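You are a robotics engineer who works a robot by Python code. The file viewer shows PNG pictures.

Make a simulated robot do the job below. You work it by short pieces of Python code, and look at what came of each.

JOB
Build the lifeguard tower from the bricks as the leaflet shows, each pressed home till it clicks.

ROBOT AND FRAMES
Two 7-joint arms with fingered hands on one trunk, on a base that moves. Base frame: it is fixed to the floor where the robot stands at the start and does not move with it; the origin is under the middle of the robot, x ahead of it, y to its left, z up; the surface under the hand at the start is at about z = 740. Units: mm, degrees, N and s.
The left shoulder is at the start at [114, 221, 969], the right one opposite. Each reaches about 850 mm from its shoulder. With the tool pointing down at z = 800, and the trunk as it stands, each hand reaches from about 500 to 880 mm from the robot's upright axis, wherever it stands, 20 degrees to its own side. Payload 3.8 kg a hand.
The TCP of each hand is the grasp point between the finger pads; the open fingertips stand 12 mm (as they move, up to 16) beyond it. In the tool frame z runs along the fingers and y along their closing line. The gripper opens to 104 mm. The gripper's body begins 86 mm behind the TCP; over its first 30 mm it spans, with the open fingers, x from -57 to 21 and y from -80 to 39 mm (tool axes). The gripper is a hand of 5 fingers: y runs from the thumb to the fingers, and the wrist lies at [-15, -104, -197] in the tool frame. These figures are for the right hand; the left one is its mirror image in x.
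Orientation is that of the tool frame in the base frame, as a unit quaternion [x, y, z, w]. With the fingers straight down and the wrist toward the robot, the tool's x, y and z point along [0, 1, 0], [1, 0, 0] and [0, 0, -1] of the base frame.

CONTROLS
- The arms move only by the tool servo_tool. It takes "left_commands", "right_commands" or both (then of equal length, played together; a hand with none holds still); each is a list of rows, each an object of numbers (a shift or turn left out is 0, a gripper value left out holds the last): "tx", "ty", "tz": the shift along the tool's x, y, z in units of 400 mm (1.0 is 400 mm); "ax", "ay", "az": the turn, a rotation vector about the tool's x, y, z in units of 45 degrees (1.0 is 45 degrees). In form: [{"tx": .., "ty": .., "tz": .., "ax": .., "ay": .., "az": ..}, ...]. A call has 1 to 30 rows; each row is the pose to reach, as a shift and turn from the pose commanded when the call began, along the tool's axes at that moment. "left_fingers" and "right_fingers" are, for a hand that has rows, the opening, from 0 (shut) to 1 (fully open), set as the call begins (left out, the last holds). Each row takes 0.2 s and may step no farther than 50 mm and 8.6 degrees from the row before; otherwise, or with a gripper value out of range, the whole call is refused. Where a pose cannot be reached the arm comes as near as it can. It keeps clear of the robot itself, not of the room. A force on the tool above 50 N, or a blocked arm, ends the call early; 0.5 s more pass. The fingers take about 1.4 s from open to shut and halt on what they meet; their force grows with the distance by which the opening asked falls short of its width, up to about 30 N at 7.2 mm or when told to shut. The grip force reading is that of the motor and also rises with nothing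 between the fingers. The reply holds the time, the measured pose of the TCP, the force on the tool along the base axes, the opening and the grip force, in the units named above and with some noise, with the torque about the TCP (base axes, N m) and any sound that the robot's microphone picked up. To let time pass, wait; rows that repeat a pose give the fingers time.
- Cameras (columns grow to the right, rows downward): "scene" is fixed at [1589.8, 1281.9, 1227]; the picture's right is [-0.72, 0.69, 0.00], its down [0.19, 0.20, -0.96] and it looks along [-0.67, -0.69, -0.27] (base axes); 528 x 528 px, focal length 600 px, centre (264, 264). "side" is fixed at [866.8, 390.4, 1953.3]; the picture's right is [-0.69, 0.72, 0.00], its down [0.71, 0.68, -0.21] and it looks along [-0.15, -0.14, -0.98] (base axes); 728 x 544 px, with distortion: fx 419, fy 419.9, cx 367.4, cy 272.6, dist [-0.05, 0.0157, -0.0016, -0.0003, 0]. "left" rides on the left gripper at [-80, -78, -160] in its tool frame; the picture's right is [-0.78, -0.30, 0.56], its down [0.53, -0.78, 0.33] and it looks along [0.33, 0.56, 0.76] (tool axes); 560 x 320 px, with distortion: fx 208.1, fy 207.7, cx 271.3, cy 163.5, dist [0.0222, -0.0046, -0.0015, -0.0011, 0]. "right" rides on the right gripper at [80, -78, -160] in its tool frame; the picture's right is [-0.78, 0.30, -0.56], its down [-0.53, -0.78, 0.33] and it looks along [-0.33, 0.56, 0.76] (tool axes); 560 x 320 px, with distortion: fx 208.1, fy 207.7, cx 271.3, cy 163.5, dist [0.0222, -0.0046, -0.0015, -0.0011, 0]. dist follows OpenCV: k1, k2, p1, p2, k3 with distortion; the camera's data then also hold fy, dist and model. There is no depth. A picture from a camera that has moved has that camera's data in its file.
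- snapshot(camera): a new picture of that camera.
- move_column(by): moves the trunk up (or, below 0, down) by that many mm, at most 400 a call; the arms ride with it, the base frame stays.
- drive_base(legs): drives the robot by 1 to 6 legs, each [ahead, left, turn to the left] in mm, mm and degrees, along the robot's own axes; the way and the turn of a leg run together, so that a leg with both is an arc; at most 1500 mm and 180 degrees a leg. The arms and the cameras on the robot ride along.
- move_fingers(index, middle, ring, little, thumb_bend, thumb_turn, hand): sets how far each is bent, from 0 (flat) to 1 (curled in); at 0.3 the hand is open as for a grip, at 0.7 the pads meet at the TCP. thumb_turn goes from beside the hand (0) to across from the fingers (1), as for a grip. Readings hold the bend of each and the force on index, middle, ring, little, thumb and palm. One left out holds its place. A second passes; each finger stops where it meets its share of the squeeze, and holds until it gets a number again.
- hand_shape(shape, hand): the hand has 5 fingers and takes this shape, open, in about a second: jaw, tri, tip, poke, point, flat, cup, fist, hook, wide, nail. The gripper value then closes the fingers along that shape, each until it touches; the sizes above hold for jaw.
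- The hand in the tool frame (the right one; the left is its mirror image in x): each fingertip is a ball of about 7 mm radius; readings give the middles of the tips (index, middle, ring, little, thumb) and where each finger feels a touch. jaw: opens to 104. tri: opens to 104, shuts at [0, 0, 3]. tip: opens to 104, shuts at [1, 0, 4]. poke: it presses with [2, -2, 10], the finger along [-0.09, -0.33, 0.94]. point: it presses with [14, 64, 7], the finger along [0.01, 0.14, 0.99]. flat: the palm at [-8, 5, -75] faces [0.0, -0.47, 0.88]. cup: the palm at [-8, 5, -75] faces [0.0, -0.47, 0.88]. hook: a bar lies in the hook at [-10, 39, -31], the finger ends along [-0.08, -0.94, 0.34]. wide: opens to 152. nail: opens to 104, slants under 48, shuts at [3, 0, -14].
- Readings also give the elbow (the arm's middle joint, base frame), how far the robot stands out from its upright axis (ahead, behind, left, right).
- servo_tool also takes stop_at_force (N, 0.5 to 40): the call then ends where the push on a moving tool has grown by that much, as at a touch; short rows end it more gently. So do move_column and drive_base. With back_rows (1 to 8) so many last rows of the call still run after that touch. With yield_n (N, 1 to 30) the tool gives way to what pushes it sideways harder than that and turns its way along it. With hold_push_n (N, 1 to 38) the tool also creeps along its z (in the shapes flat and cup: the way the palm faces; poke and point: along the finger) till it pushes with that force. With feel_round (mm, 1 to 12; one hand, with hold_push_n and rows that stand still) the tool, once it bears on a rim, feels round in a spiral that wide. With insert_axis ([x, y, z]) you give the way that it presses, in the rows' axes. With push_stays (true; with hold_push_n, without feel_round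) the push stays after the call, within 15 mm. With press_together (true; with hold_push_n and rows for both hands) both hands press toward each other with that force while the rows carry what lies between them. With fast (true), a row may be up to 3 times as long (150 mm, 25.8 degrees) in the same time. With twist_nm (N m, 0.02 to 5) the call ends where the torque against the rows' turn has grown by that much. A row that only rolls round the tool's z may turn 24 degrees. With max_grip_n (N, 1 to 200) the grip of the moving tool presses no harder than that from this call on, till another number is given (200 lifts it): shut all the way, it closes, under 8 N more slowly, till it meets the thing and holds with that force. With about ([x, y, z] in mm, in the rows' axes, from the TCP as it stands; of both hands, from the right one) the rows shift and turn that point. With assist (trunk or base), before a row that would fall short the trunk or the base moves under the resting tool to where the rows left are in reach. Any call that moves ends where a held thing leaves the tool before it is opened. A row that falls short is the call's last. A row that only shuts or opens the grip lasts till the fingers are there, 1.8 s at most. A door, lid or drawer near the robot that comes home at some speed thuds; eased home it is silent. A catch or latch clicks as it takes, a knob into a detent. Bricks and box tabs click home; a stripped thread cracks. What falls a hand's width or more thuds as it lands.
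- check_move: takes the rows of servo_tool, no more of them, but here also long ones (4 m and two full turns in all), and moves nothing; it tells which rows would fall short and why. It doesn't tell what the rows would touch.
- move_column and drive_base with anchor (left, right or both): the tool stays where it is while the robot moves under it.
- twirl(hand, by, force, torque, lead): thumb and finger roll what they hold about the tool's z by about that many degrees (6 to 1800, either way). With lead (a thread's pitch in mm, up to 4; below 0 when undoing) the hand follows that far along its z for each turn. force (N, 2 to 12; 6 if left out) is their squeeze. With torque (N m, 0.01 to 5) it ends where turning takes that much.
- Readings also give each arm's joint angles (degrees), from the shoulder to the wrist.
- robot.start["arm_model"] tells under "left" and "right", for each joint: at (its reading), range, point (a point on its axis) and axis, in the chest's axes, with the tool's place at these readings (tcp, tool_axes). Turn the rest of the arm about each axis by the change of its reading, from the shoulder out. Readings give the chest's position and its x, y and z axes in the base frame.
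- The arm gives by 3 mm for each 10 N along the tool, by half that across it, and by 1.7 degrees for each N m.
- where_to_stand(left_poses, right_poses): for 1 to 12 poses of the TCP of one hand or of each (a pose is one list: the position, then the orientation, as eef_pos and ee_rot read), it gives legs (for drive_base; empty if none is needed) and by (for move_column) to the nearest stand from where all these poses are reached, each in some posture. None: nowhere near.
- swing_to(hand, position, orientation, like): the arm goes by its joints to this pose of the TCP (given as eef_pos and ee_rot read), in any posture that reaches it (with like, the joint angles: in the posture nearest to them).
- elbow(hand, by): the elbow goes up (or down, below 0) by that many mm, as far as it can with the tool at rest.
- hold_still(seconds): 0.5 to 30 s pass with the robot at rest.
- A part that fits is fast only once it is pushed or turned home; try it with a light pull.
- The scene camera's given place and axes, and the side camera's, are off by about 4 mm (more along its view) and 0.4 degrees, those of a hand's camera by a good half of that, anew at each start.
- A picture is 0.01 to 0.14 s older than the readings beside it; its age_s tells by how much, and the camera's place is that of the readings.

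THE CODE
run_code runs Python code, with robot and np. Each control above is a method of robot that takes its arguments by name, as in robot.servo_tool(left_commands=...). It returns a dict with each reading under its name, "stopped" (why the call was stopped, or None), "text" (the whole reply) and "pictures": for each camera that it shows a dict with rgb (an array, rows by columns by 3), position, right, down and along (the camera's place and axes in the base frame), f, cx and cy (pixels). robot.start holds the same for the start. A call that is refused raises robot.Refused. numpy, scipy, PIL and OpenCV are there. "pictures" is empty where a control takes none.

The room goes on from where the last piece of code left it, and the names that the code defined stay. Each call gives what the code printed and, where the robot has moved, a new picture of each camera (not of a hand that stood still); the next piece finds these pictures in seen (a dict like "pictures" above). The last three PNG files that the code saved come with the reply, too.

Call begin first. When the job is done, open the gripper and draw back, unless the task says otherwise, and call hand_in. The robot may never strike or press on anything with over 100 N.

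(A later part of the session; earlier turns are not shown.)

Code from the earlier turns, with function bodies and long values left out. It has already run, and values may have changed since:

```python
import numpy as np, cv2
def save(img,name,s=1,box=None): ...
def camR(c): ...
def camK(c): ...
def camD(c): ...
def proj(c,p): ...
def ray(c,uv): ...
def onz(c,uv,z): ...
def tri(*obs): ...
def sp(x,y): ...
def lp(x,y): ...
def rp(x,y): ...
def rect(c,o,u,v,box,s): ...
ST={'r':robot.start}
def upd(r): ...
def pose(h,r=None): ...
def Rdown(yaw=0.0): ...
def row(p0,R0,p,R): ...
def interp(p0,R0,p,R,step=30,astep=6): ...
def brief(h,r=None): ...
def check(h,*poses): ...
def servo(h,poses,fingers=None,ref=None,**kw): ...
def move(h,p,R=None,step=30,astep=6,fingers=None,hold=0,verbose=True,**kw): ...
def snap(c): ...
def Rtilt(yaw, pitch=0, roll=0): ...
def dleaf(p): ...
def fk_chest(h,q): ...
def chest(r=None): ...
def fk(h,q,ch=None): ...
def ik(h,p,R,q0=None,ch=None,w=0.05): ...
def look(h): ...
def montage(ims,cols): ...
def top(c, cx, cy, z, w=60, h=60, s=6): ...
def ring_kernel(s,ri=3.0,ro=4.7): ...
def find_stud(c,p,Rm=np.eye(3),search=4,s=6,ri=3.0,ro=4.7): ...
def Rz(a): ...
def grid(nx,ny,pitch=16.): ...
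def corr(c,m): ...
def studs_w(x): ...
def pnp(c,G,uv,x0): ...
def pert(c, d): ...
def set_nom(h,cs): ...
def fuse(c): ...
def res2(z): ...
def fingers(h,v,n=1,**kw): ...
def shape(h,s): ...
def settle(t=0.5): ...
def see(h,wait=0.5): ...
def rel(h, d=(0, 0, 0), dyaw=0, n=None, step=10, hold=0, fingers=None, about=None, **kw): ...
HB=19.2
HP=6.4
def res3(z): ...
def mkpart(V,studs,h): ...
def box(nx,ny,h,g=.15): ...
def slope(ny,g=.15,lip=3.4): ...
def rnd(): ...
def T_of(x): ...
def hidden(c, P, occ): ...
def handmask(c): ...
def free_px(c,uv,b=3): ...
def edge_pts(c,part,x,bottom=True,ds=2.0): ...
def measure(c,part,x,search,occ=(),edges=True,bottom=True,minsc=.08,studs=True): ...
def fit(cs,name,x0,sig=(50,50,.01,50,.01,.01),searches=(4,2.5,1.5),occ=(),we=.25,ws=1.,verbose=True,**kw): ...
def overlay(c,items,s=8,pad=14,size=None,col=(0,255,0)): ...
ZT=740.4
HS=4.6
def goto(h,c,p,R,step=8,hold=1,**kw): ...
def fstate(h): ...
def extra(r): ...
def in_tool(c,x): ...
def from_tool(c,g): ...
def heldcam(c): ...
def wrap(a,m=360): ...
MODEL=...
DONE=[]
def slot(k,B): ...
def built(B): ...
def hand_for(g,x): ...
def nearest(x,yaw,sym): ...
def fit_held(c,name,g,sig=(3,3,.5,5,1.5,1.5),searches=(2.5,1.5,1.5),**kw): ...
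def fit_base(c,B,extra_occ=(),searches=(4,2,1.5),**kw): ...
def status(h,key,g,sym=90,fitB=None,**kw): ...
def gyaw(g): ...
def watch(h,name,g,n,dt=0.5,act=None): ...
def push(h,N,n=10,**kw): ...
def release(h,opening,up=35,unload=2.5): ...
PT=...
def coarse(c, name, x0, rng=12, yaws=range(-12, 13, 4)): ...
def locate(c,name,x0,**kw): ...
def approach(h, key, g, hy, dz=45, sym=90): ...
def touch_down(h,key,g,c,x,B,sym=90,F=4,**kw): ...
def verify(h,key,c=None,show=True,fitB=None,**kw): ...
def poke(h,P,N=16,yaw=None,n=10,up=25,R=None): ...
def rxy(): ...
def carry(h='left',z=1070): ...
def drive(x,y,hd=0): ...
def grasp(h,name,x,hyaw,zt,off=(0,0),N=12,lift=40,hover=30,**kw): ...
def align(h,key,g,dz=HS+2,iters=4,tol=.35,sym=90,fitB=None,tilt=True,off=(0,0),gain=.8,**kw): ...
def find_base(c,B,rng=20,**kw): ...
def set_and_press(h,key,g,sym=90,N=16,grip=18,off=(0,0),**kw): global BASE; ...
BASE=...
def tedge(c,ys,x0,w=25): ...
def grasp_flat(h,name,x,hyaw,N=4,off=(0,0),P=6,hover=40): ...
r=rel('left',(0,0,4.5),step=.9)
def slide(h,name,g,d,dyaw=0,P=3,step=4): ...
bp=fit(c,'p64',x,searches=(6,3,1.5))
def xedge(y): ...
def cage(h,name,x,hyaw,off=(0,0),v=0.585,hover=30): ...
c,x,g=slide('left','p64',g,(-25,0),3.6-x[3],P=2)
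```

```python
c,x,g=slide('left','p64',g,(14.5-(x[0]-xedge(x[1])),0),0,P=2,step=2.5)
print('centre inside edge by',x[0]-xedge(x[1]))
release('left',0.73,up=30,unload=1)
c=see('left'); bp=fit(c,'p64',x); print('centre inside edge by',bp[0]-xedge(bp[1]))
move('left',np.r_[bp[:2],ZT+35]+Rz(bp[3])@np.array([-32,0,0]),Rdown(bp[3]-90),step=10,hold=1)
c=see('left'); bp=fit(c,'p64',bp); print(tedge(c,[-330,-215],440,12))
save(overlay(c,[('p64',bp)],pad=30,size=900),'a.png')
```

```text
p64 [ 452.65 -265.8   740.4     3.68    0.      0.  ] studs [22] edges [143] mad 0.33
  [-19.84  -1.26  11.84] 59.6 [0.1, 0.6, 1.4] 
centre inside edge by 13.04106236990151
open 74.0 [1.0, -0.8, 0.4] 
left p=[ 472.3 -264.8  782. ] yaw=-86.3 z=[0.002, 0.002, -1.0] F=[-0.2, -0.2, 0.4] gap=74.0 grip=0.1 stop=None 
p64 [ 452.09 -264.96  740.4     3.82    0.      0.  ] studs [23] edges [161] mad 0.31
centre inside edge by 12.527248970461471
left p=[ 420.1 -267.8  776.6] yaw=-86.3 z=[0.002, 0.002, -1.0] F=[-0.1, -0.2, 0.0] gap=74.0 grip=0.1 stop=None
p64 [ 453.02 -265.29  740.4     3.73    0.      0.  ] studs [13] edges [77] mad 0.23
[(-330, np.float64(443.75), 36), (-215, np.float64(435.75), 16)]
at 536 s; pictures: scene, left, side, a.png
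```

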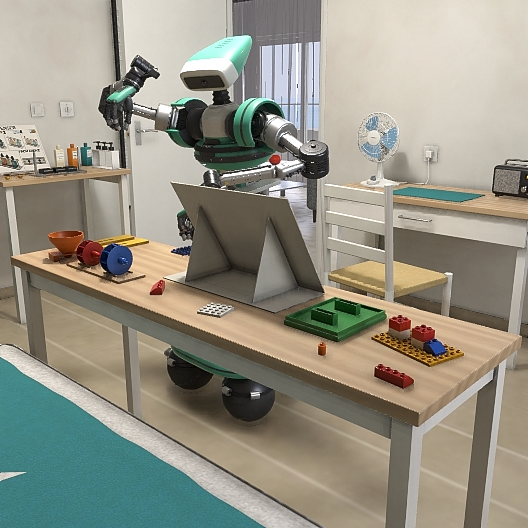

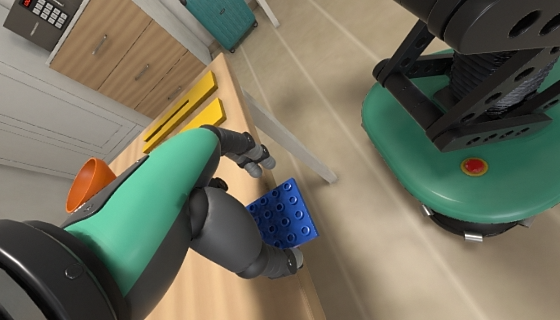

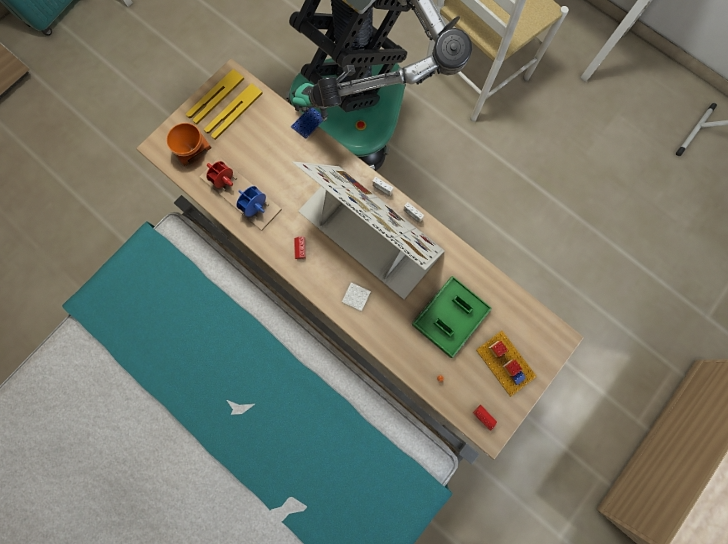

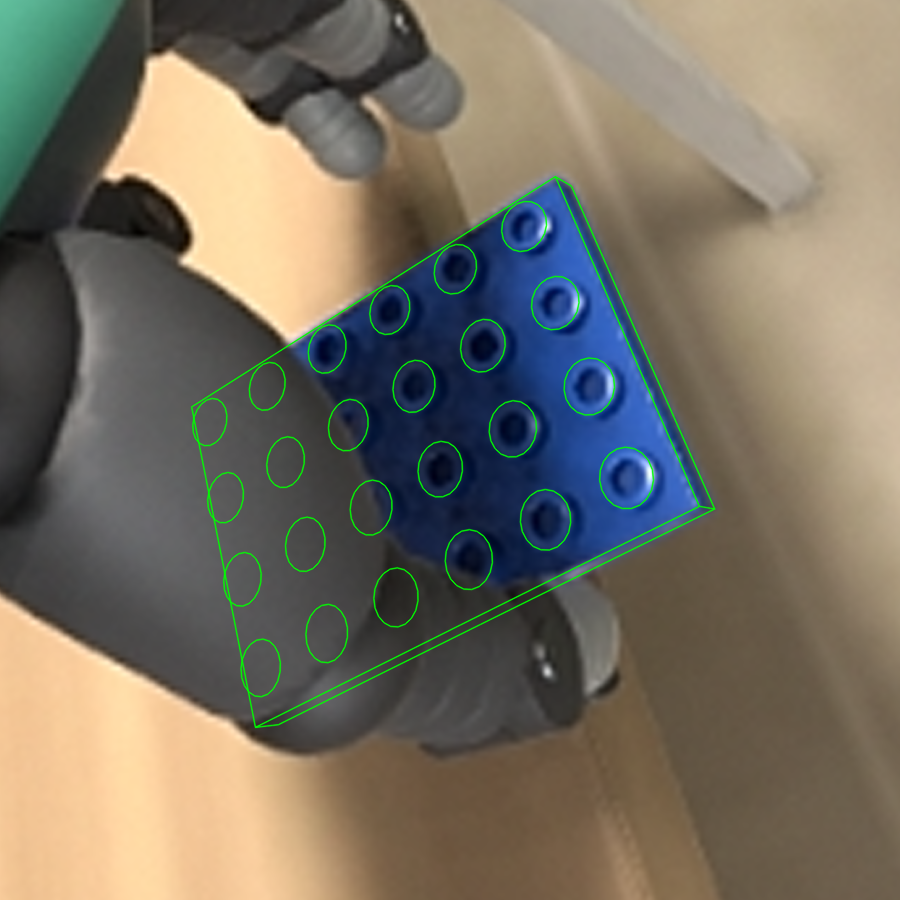

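```python
g=grasp('left','p64',bp,-90,6.0,off=(-31,0),N=8,lift=0,hover=24)
```

```text
p64 [ 453.12 -265.29  740.4     3.83    0.      0.  ] studs [12] edges [93] mad 0.23
 off [ 0.46 -0.96 -0.46]
 off [-0.79 -0.05  0.57]
gap 59.2 grip 7.8 ff [3.6, 4.0, 0.0, 0.0, 7.6, 0.0] tips [[-9.2, 38.3, 4.8], [8.4, 38.9, 4.5], [24.5, -5.5, -64.8], [37.0, -6.5, -70.0], [-0.5, -36.2, 3.4]] touch [[-9.0, 33.0, 4.1], [9.4, 32.9, 3.8], None, None, [0.0, -31.1, 2.8]] F [-0.8, 0.1, -0.3] M [0.03, -0.02, -0.02] 
p64 [ 453.53 -265.79  740.42    4.58    0.47   -0.99] studs [10] edges [93] mad 0.28
gripped [30.72  0.78  5.5 ]
at 544 s; pictures: scene, left, side, a.png
```

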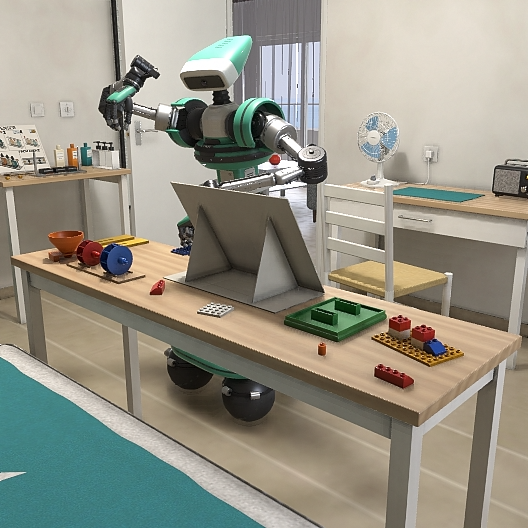

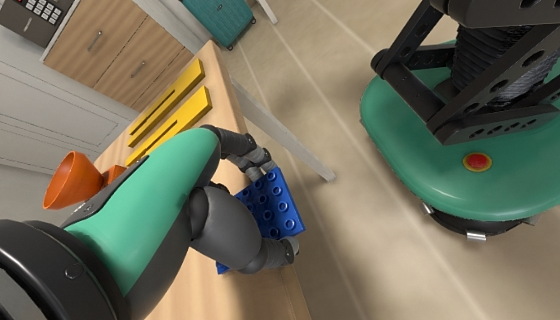

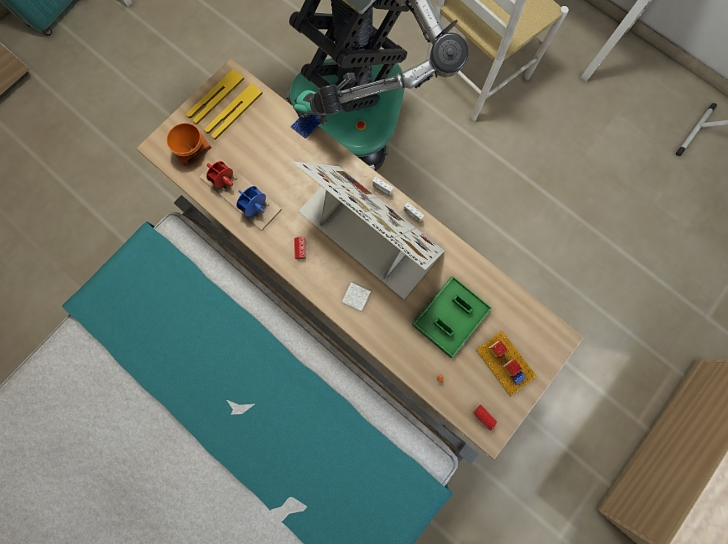

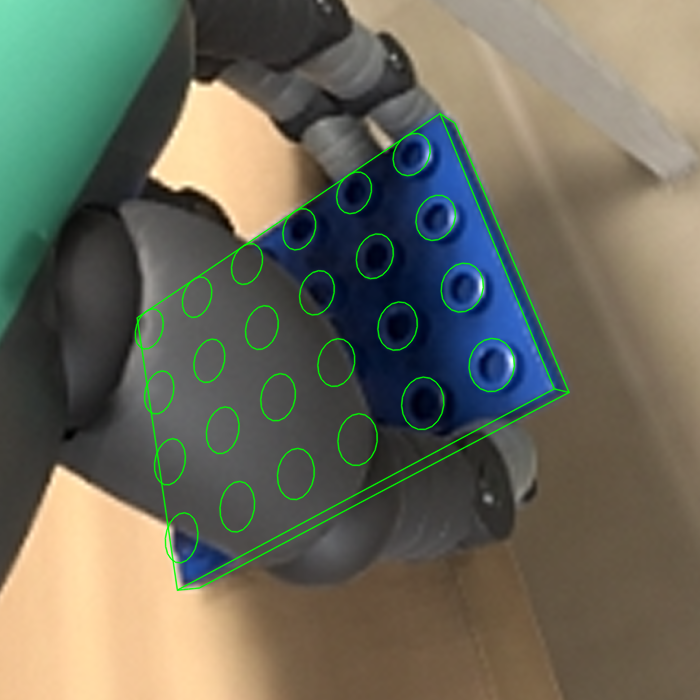

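```python
r=rel('left',(0,0,11),step=2); print(extra(r))
c=see('left'); x=fit_held(c,'p64',g,sig=(3,3,2,5,5,5),searches=(3,2,1.5)); g=in_tool(c,x); print(g[0],fstate('left'))
if ST['r']['left_finger_gap']>56:
    r=rel('left',(70,0,2),step=8); print(extra(r))
    for i in range(4):
        c=see('left',2.0); x=fit_held(c,'p64',g,sig=(3,3,2,5,5,5),searches=(3,2,1.5)); g=in_tool(c,x); print(g[0],fstate('left')[:220])
save(overlay(c,[('p64',x)],pad=30,size=900),'a.png')
```

```text
p64 [ 453.53 -265.27  750.78    4.52    0.43   -0.4 ] studs [10] edges [98] mad 0.28
[30.71  0.77  5.86] gap 59.2 grip 7.8 ff [3.5, 4.1, 0.0, 0.0, 7.7, 0.0] tips [[-9.2, 38.3, 4.8], [8.4, 38.9, 4.5], [24.5, -5.5, -64.8], [37.0, -6.5, -70.0], [-0.5, -36.2, 3.4]] touch [[-9.6, 33.0, 3.6], [8.5, 32.7, 4.2], None, None, [-0.1, -30.9, 2.4]] F [-0.2, -0.9, -0.9] M [-0.02, -0.02, 0.0]

p64 [ 522.5  -266.7   753.35    4.47    0.29    0.01] studs [10] edges [71] mad 0.29
[30.36  0.63  5.66] gap 59.2 grip 7.9 ff [3.5, 4.1, 0.0, 0.0, 7.6, 0.0] tips [[-9.2, 38.3, 4.8], [8.4, 38.9, 4.5], [24.5, -5.5, -64.8], [37.0, -6.5, -70.0], [-0.5, -36.2, 3.4]] touch [[-8.5, 33.3, 4.0], [9.2, 33.8, 4.4], None, None, [-0.5, 
p64 [ 522.49 -266.76  753.35    4.45    0.31    0.06] studs [10] edges [71] mad 0.28
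[30.35  0.64  5.67] gap 59.2 grip 8.1 ff [3.5, 4.0, 0.0, 0.1, 7.5, 0.1] tips [[-9.2, 38.3, 4.8], [8.4, 38.9, 4.5], [24.5, -5.5, -64.8], [37.0, -6.5, -70.0], [-0.5, -36.2, 3.4]] touch [[-9.7, 32.7, 4.5], [8.9, 32.8, 3.6], None, None, [0.5, -
p64 [ 522.4  -266.67  752.14    4.92    0.49    1.96] studs [10] edges [69] mad 0.28
[30.27  0.49  6.87] gap 58.8 grip 8.2 ff [3.7, 3.8, 0.0, 0.1, 7.5, 0.0] tips [[-7.4, 37.8, 4.1], [10.0, 38.0, 4.9], [26.3, -4.5, -65.4], [37.0, -5.4, -69.3], [-0.5, -36.2, 3.4]] touch [[-8.0, 32.6, 4.4], [9.5, 32.4, 4.6], None, None, [-0.3,
p64 [ 522.46 -266.72  752.06    4.72    0.66    2.14] studs [10] edges [66] mad 0.31
[30.32  0.6   6.95] gap 58.8 grip 8.1 ff [3.7, 3.7, 0.0, 0.0, 7.4, 0.0] tips [[-7.4, 37.8, 4.1], [10.0, 38.0, 4.9], [26.3, -4.5, -65.4], [37.0, -5.4, -69.3], [-0.5, -36.2, 3.4]] touch [[-7.5, 33.3, 4.6], [8.8, 32.6, 4.1], None, None, [0.3,
at 556 s; pictures: scene, left, side, a.png
```

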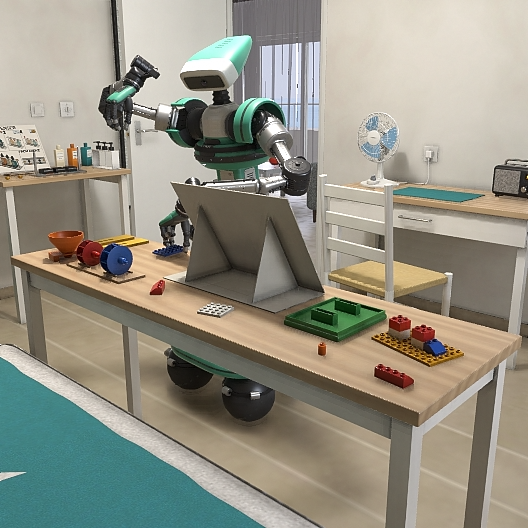

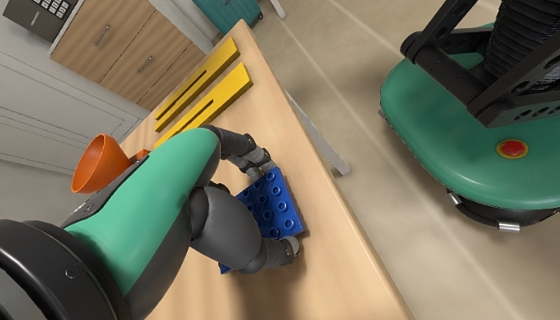

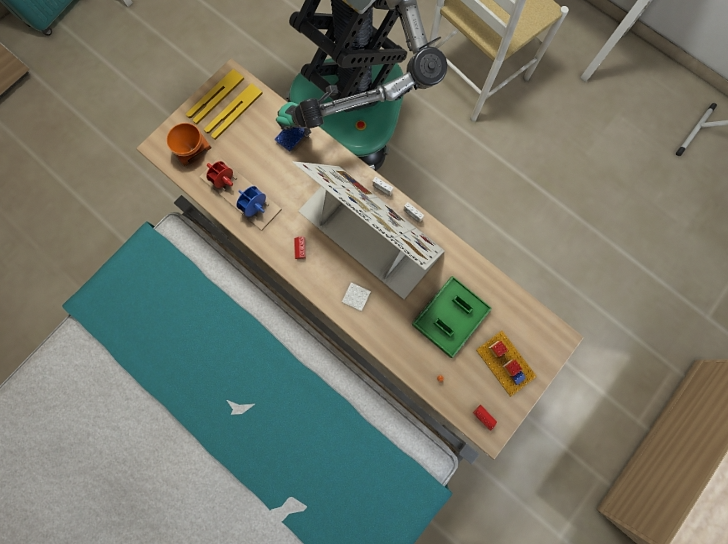

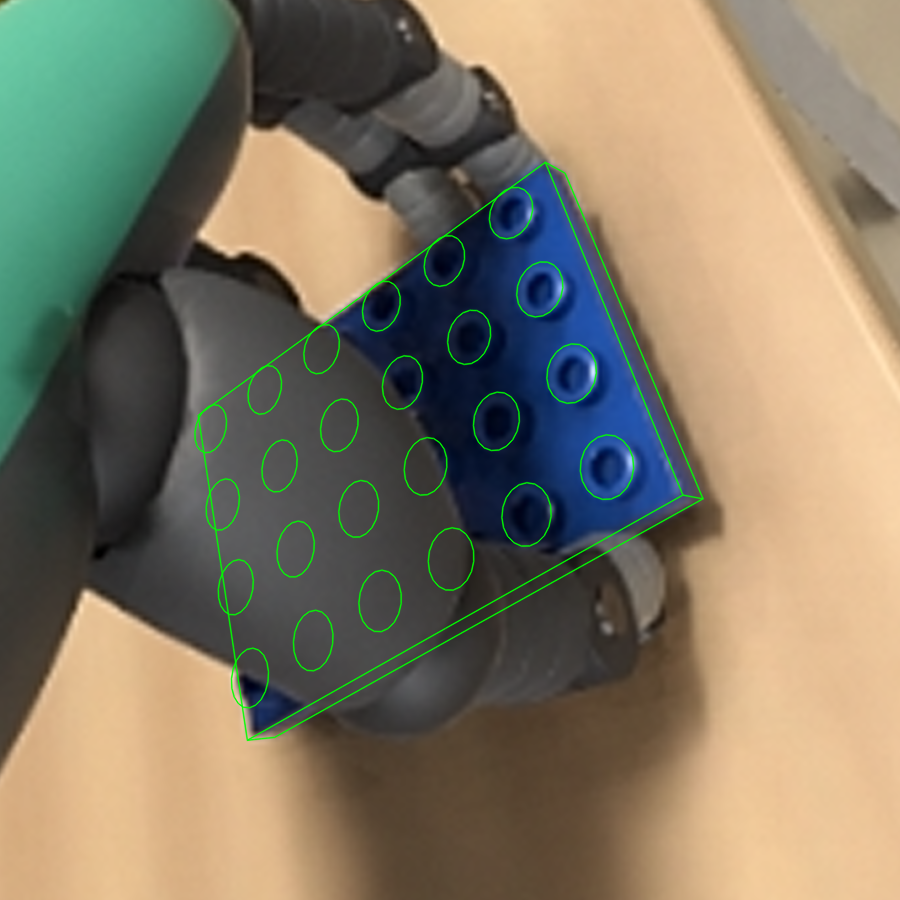

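```python
move('left',[500,-270,900],Rdown(-60),step=20,astep=4); move('left',[480,-240,1040],Rdown(0),step=20,astep=4); carry()
c=see('left'); x=fit_held(c,'p64',g,sig=(3,3,2,5,5,5),searches=(3,2,1.5)); g=in_tool(c,x); print(g[0])
drive(20,475)
move('left',[585,700,880],Rdown(-10),step=20,hold=1)
c=see('left'); x=fit_held(c,'p64',g,sig=(3,3,2,5,5,5),searches=(3,2,1.5)); g=in_tool(c,x); print(g[0],fstate('left'))
BASE=find_base(c,BASE,extra_occ=[(PT['p64'],x)],rng=7)
save(overlay(c,[('base',BASE),('p64',x)]+[(MODEL[k][0],slot(k,BASE)) for k in DONE],pad=5,size=1100),'a.png')
```

```text
left p=[ 501.  -269.1  898.9] yaw=-60.2 z=[-0.002, 0.001, -1.0] F=[-0.2, -0.4, 0.3] gap=58.8 grip=8.2 stop=None
left p=[ 479.8 -241.5 1041.3] yaw=0.3 z=[-0.0, 0.003, -1.0] F=[1.3, -0.1, -0.4] gap=58.9 grip=8.1 stop=None
left p=[ 477.  -187.8 1069.2] yaw=0.2 z=[0.0, 0.0, -1.0] F=[-0.2, -0.4, -0.4] gap=59.0 grip=7.8 stop=None
p64 [ 476.3  -158.3  1062.72   92.43   -2.49    0.71] studs [10] edges [98] mad 0.53
[29.65 -0.41  6.94]
at [ 17.4 466.    0.2] None 
left p=[584.1 700.4 880.6] yaw=-10.1 z=[0.003, -0.0, -1.0] F=[-0.1, -0.4, -0.6] gap=59.1 grip=7.6 stop=None
p64 [591.11 730.8  874.08  80.87  -0.    -0.04] studs [10] edges [83] mad 0.32
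[30.86  0.65  6.36] gap 59.1 grip 8.7 ff [3.8, 3.9, 0.0, 0.1, 7.7, 0.0] tips [[-8.6, 37.9, 4.4], [9.4, 37.8, 4.2], [26.3, -4.5, -65.4], [37.0, -5.4, -69.3], [0.1, -37.4, 3.5]] touch [[-9.4, 32.7, 3.6], [8.9, 32.5, 3.7], None, None, [0.3, -31.1, 2.7]] F [-0.2, -0.3, 0.9] M [-0.04, -0.02, 0.0]
base [592.74 682.74 741.58  79.04   0.    -0.04] studs [36] edges [0] mad 0.39
at 573 s; pictures: scene, right, left, side, a.png
```

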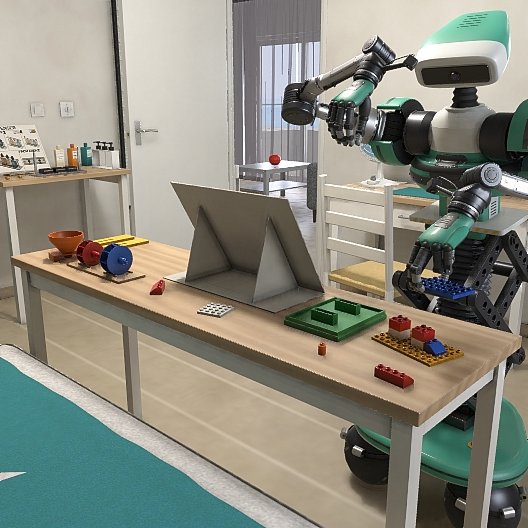

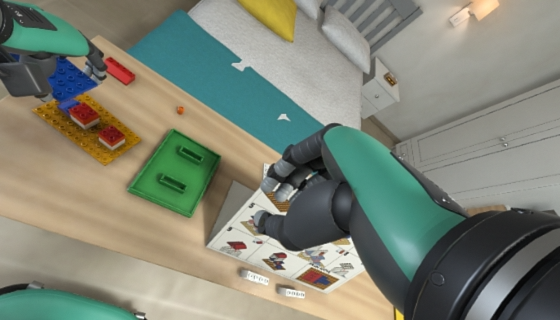

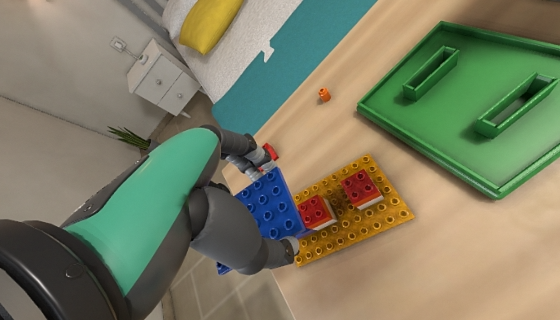

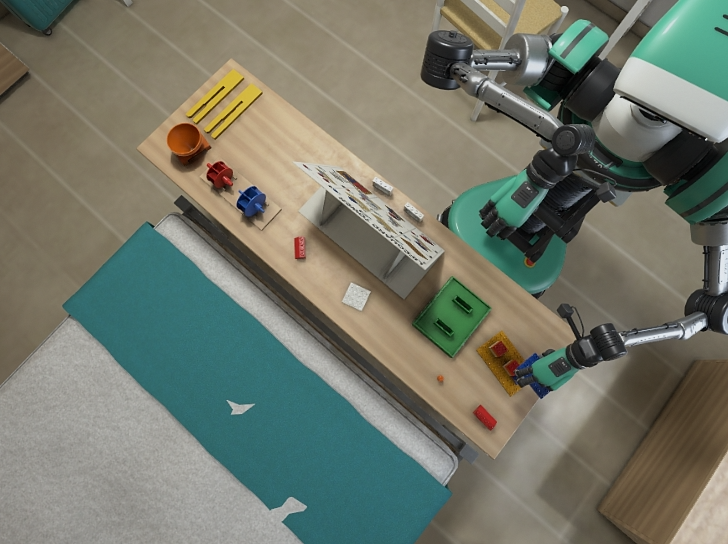

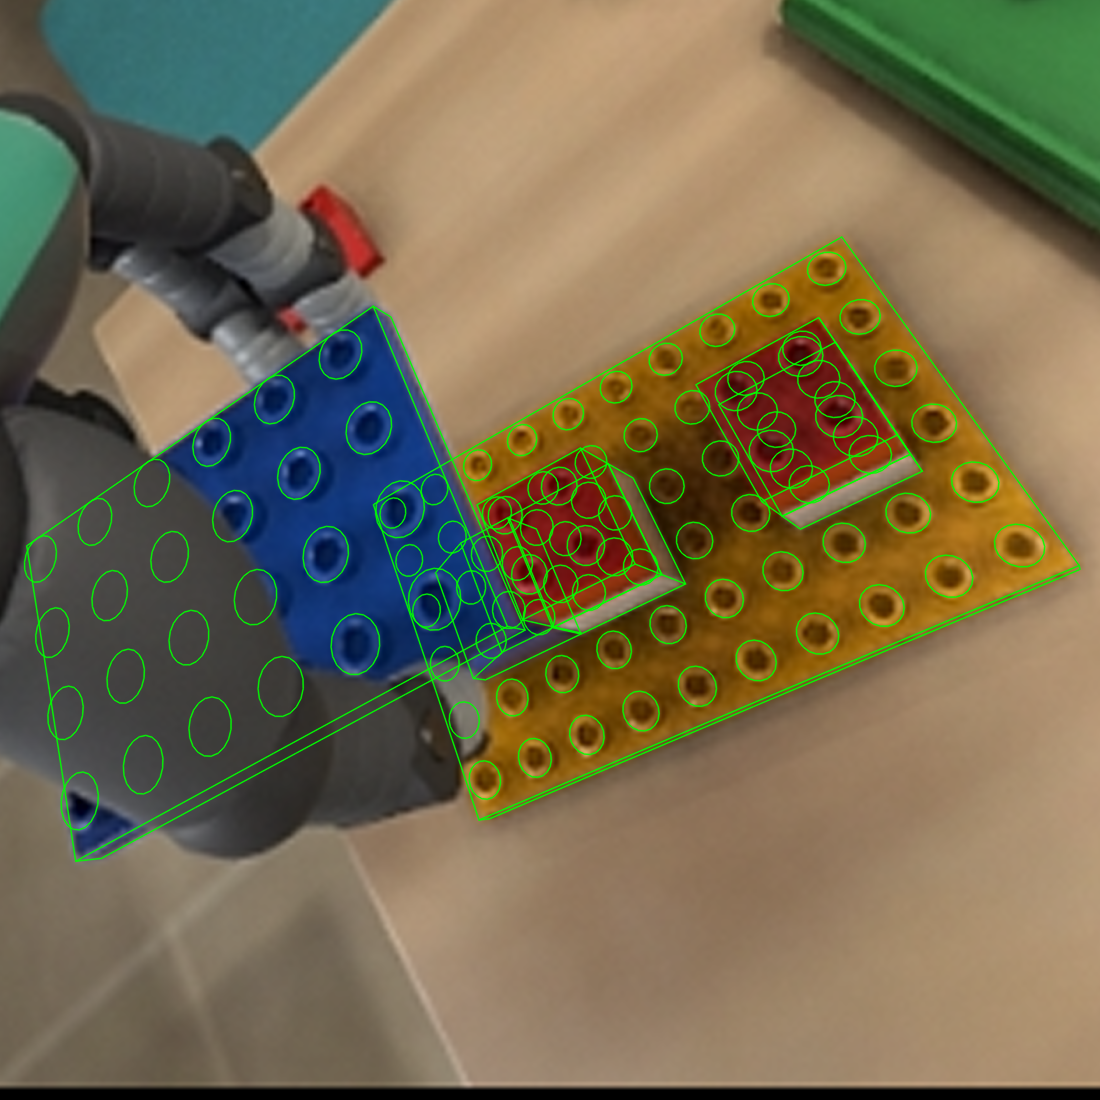

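```python
PSIG=dict(sig=(3,3,.7,5,3,3))
approach('left','deck',g,-10,dz=30,sym=180)
c,x,B,g=align('left','deck',g,sym=180,dz=HS+2.5,iters=6,**PSIG); BASE=B
o=touch_down('left','deck',g,c,x,B,sym=180,F=3,**PSIG)
if o: c,x,B,g=o
print(fstate('left'))
save(overlay(c,[('base',B),('p64',slot('deck',B))],pad=5,size=1100),'a.png')
```

```text
left p=[582.8 636.  820.6] yaw=-11.6 z=[-0.001, 0.002, -1.0] F=[-0.3, -0.2, -0.2] gap=59.1 grip=8.2 stop=None
err [ 0.72  0.64 27.91  0.18 -1.12  0.6 ] in tool [31.22  0.96  7.39] B [592.69 681.95 740.41  78.98]
err [ 0.41  0.18  7.25 -0.38 -0.43 -0.34] in tool [31.33  1.11  7.65] B [593.33 682.15 740.43  79.11]
err [ 0.28 -0.7   6.62  0.04 -0.71  0.19] in tool [31.23  1.27  8.18] B [593.2  682.12 741.09  79.02]
err [ 0.11  0.63  7.55  0.04  0.18 -0.07] in tool [31.31  1.36  8.32] B [593.73 682.04 740.58  78.92]
err [ 0.18  0.1   6.52 -0.14 -0.03  0.02] in tool [31.43  1.49  8.38] B [592.77 681.88 740.23  79.03]
left p=[581.7 635.8 794.7] yaw=-11.5 z=[0.003, 0.034, -0.999] F=[-0.8, 0.0, 1.9] gap=59.0 grip=8.2 stop=stoppe stopped in row 13 (left hand): the force on the tool changed
err [-0.04  0.58  2.27 -0.33  0.33 -0.27] in tool [31.74  1.6   7.99] B [592.73 682.31 740.98  79.  ] tcp [581.72 636.24 795.  ] F [-0.3, -0.5, 0.5]
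gap 59.0 grip 7.7 ff [3.7, 4.3, 0.1, 0.1, 7.7, 0.0] tips [[-7.9, 38.3, 3.7], [8.2, 38.0, 5.0], [26.3, -4.5, -65.4], [37.0, -5.4, -69.3], [1.1, -36.8, 2.8]] touch [[-8.9, 32.3, 3.6], [8.9, 33.7, 4.3], None, None, [1.1, -30.6, 2.7]] F [-0.3, -0.5, 0.5] M [0.0, 0.03, -0.02]
at 586 s; pictures: scene, left, side, a.png
```

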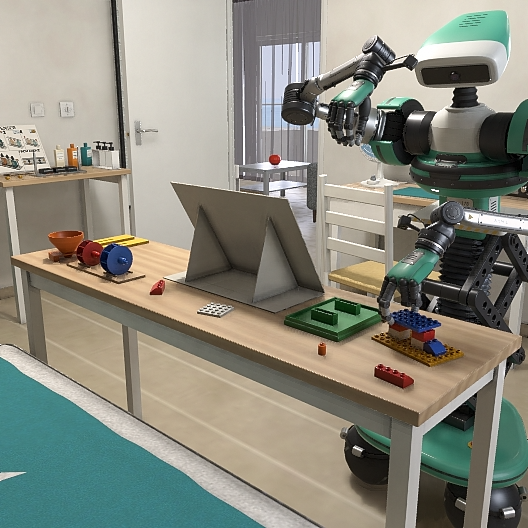

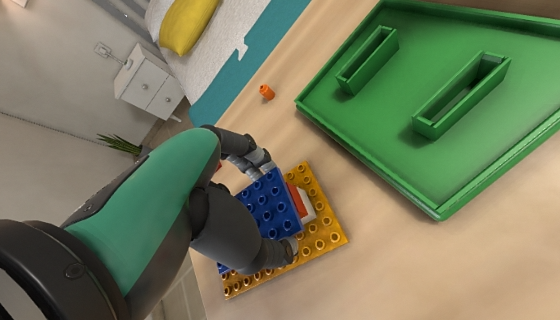

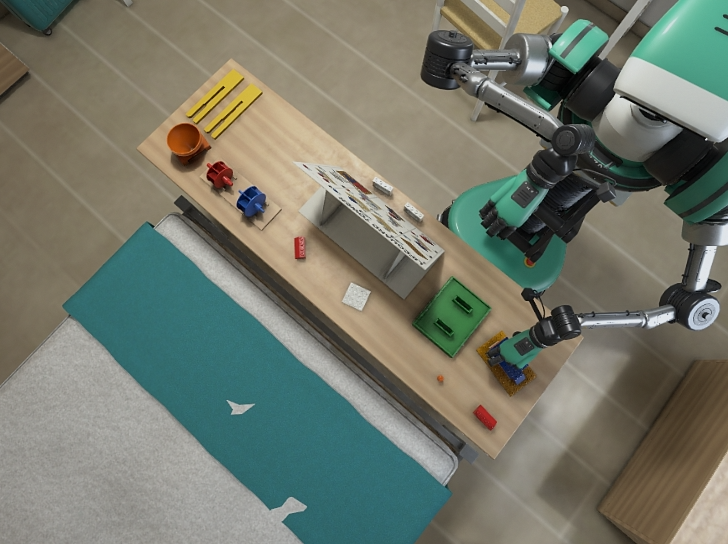

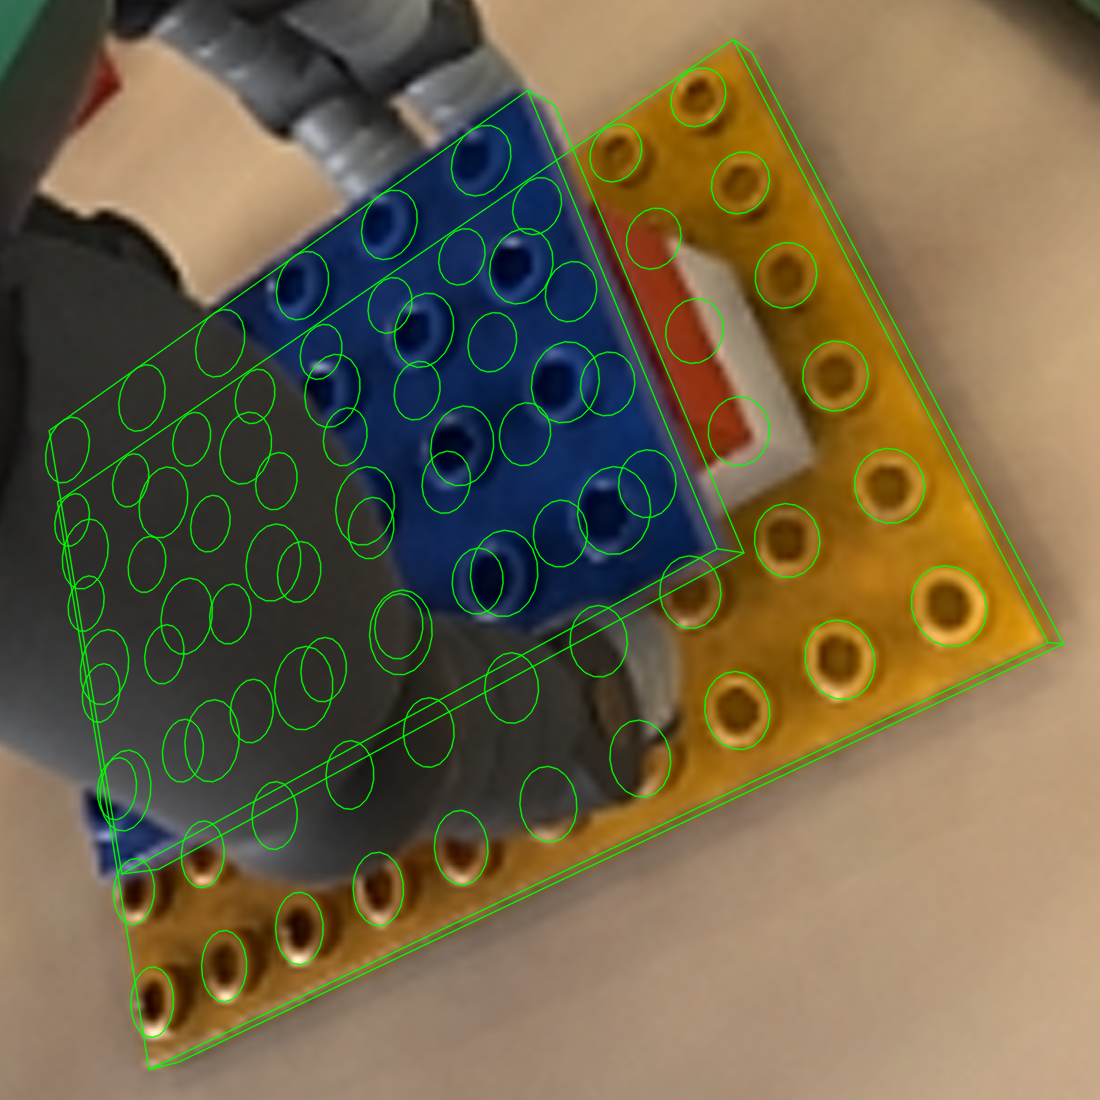

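```python
r=push('left',5,6); print(fstate('left'))
release('left',0.76,up=45,unload=2); DONE.append('deck')
def pose6(h,key,c=None,fitB=None,B=None):
    c=c or see(h); B=(fitB or fit_base)(c,BASE if B is None else B,verbose=False); name=MODEL[key][0]; t=slot(key,B)
    occ=[(PT[MODEL[k][0]],slot(k,B)) for k in DONE if k!=key]
    x=fit(c,name,t,sig=(.4,.4,5,2,5,5),searches=(3,2,1.5),verbose=False,occ=occ); print(key,'6dof',x-t); return c,B,x
shape('left','poke'); move('left',[590,740,850],Rdown(-10),hold=1); settle(1)
c,BASE,x=pose6('left','deck')
save(overlay(c,[('p64',x)],pad=20,size=1000),'a.png')
```

```text
push 5 left p=[582.1 636.9 794.6] yaw=-11.6 z=[0.006, 0.033, -0.999] F=[-0.5, 0.3, 5.6] gap=58.9 grip=8.0 stop=None | 
gap 58.9 grip 8.0 ff [3.3, 3.8, 0.0, 0.1, 8.4, 0.0] tips [[-7.7, 37.0, 4.0], [8.9, 37.3, 3.9], [26.3, -4.5, -65.4], [37.0, -5.4, -69.3], [1.1, -36.8, 2.8]] touch [[-8.5, 32.0, 3.8], [9.0, 32.1, 4.0], None, None, [0.7, -31.4, 2.8]] F [-0.5, 0.3, 5.6] M [0.01, -0.01, 0.01]
open 79.9 [0.5, -0.1, -0.3] 
left p=[581.1 636.6 838.2] yaw=-11.4 z=[0.002, 0.035, -0.999] F=[0.1, -0.3, -0.9] gap=79.9 grip=0.1 stop=None 
left p=[591.5 740.5 848.1] yaw=-10.1 z=[0.004, -0.005, -1.0] F=[-0.1, -0.7, 0.8] gap=0.0 grip=0.0 stop=None
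deck 6dof [-0.84 -0.09  3.43  0.01 -0.22 -0.03]
at 596 s; pictures: scene, left, side, a.png
```

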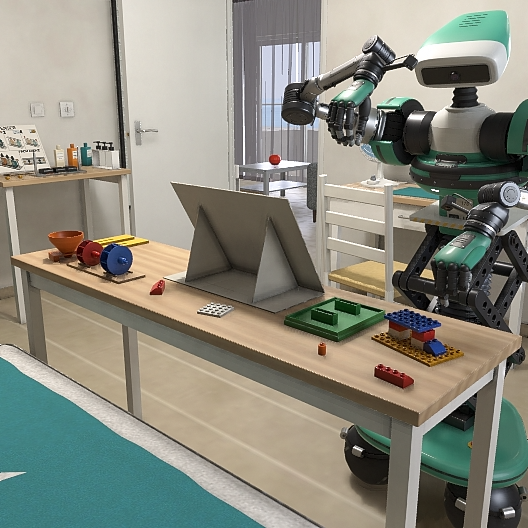

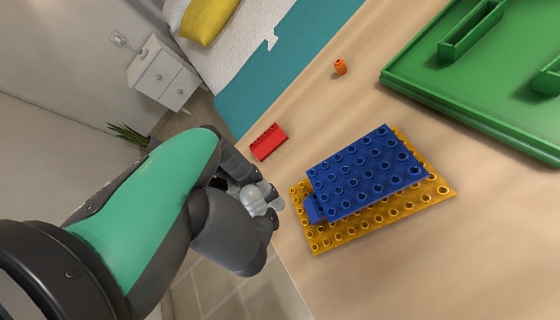

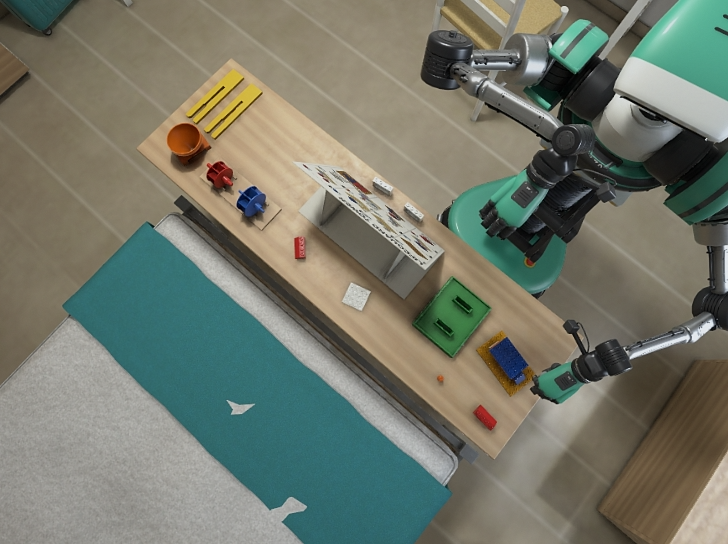

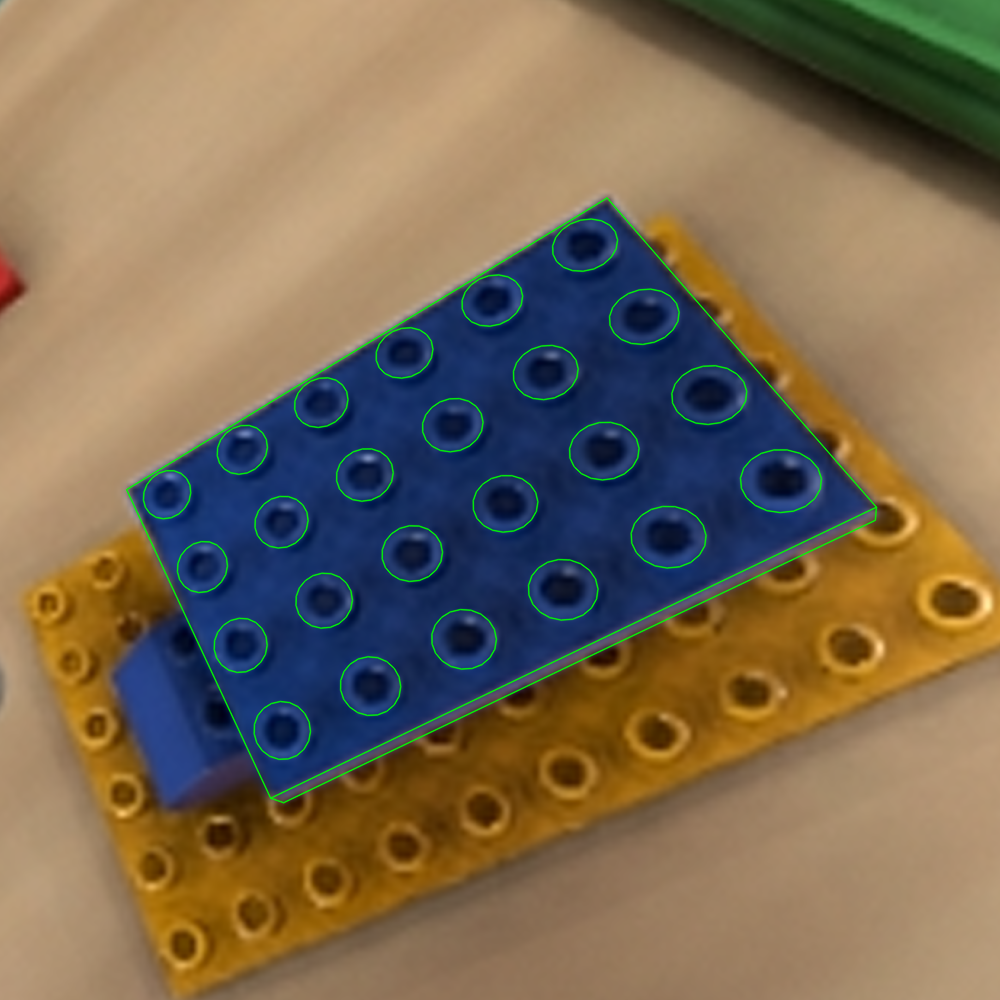

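```python
def mpt(X,Y,Z,B=None):
    B=BASE if B is None else B
    return np.r_[B[:2],ZT]+Rz(B[3])@np.array([(X-5)*16,(Y-3)*16,Z])
def poke(h,P,N=16,yaw=-10,n=10,up=25,ball=True,pre=0):
    c=see(h); sx=1 if h=='left' else -1
    tip=np.array(ST['r'][h+'_fingertips'][0])+([-1.*sx,.7,8.6] if ball else [-2.8*sx,2.2,8.6]); R=Rdown(yaw)
    p=np.array(P)+[0,0,HS+6+pre]-R@tip
    r=goto(h,c,p,R,step=8,stop_at_force=4)
    if r['stopped']: print('STOP',r['stopped']); return r
    c=see(h); d=p-c['tcp'][0]
    if np.hypot(*d[:2])>1: goto(h,c,c['tcp'][0]+.7*d,R,stop_at_force=4)
    r=rel(h,(0,0,-14-pre),step=1,stop_at_force=3); print('touch: nail rel',(pose(h)[0]+pose(h)[1]@tip-P),extra(r)[:40],'CLICK' if 'click' in r['text'] else '')
    for f in np.atleast_1d(N):
        r=push(h,float(f),n); print('   nail rel',(pose(h)[0]+pose(h)[1]@tip-P))
        if 'click' in r['text']: break
    if up: r2=rel(h,(0,0,up),step=5); print(extra(r2))
    return r
ZD=2*HP+2*HB
r=poke('left',mpt(4,3,ZD),[15,26],up=30,pre=3)
move('left',[590,740,850],Rdown(-10),hold=1)
c=see('left'); BASE=find_base(c,BASE,rng=7); c,BASE,x=pose6('left','deck',c)
save(overlay(c,[('p64',slot('deck',BASE))],pad=20,size=1000),'a.png')
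```

```text
touch: nail rel [-1.02  0.9   3.37] stopped in row 15 (left hand): the force 
push 15.0 left p=[588.6 671.4 806.3] yaw=-10.1 z=[0.01, 0.001, -1.0] F=[-0.9, 0.5, 15.3] gap=0.0 grip=0.0 stop=None | 
   nail rel [-1.02  0.24  3.3 ]
push 26.0 left p=[591.  670.2 804.1] yaw=-10.1 z=[0.018, -0.003, -1.0] F=[-2.2, 3.1, 25.8] gap=0.0 grip=0.0 stop=None | 
   nail rel [ 1.48 -1.    1.12]

left p=[589.6 741.5 849.5] yaw=-10.1 z=[0.0, 0.006, -1.0] F=[-0.7, -0.2, 0.3] gap=0.0 grip=0.1 stop=None
base [586.44 687.88 740.6   79.09   0.05  -0.  ] studs [12] edges [0] mad 0.4
deck 6dof [ 0.19 -0.05  3.69  0.14  0.15  1.24]
at 612 s; pictures: scene, side, a.png
```

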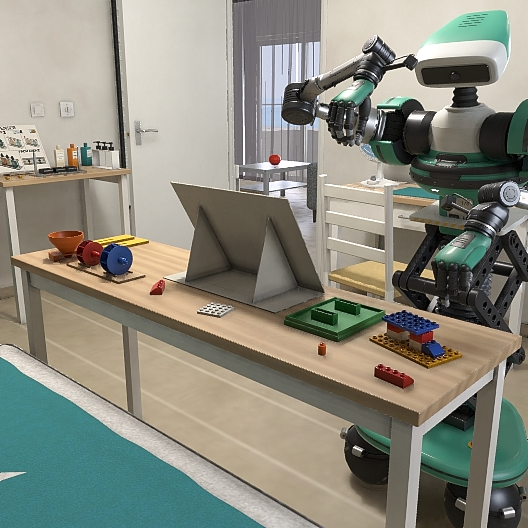

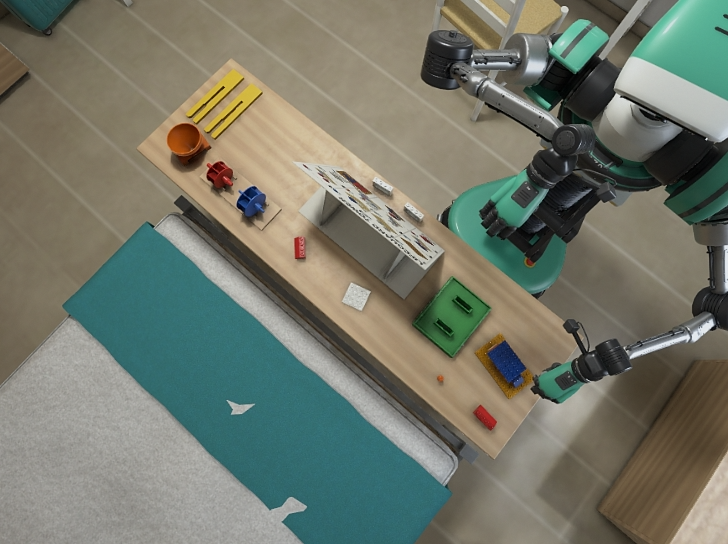

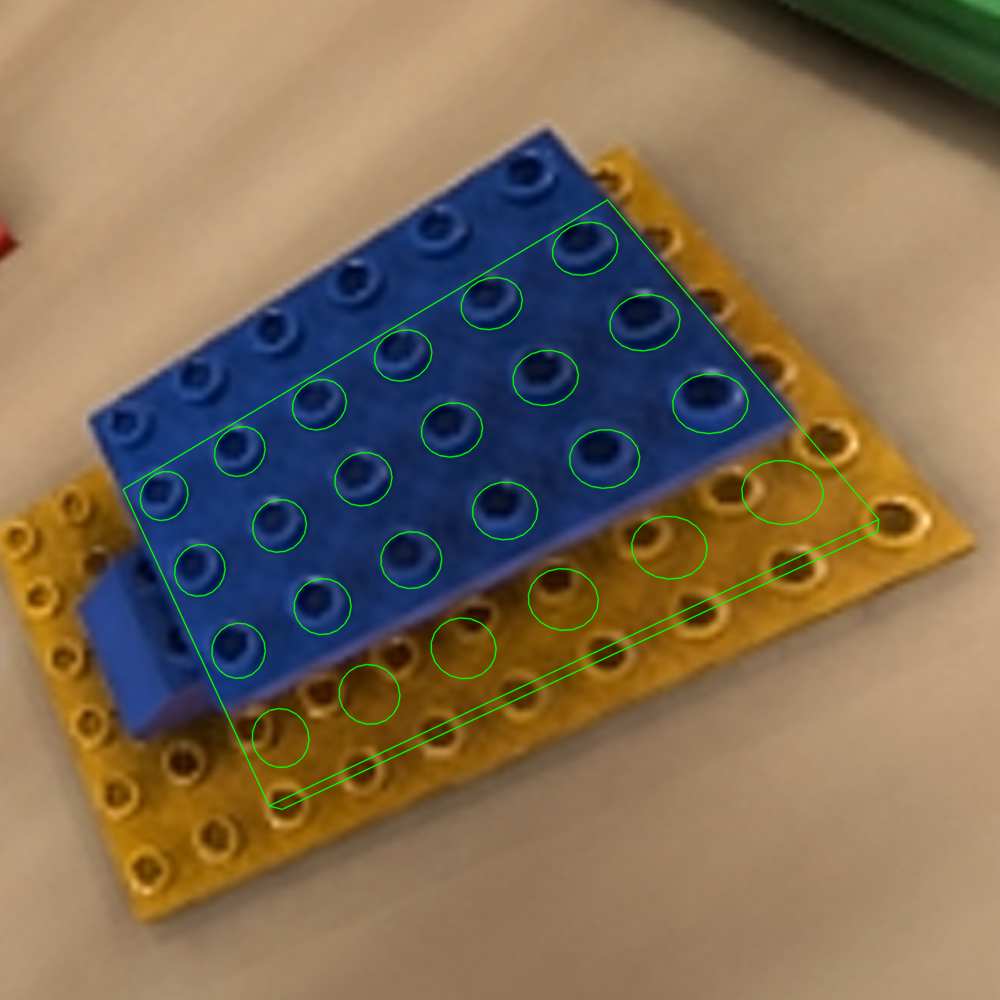

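```python
B0=BASE.copy(); B0[:3]+=Rz(BASE[3])@np.array([0,-16,0]); BASE=fit_base(c,B0)
c,BASE,x=pose6('left','deck',c); o1=overlay(c,[('p64',slot('deck',BASE))],pad=20,size=800)
move('left',[570,700,830],Rtilt(-11,35),hold=1)
c2,B2,x=pose6('left','deck'); o2=overlay(c2,[('p64',slot('deck',B2))],pad=10,size=800)
save(np.hstack([o1,o2]),'a.png'); print(BASE,B2)
```

```text
base [602.04 684.84 740.62  79.14   0.12  -0.08] studs [30] edges [0] mad 0.46
deck 6dof [0.38 0.06 3.34 0.09 0.05 1.36]
left p=[570.2 699.6 830. ] yaw=-10.6 z=[0.565, -0.114, -0.817] F=[0.2, 0.5, -0.2] gap=0.0 grip=0.0 stop=None
deck 6dof [ 0.39 -0.6  -1.26  2.43  1.63 -1.35]
[602.04 684.84 740.62  79.14   0.12  -0.08] [602.07 683.95 740.41  79.02  -0.16   0.08]
at 615 s; pictures: scene, left, side, a.png
```

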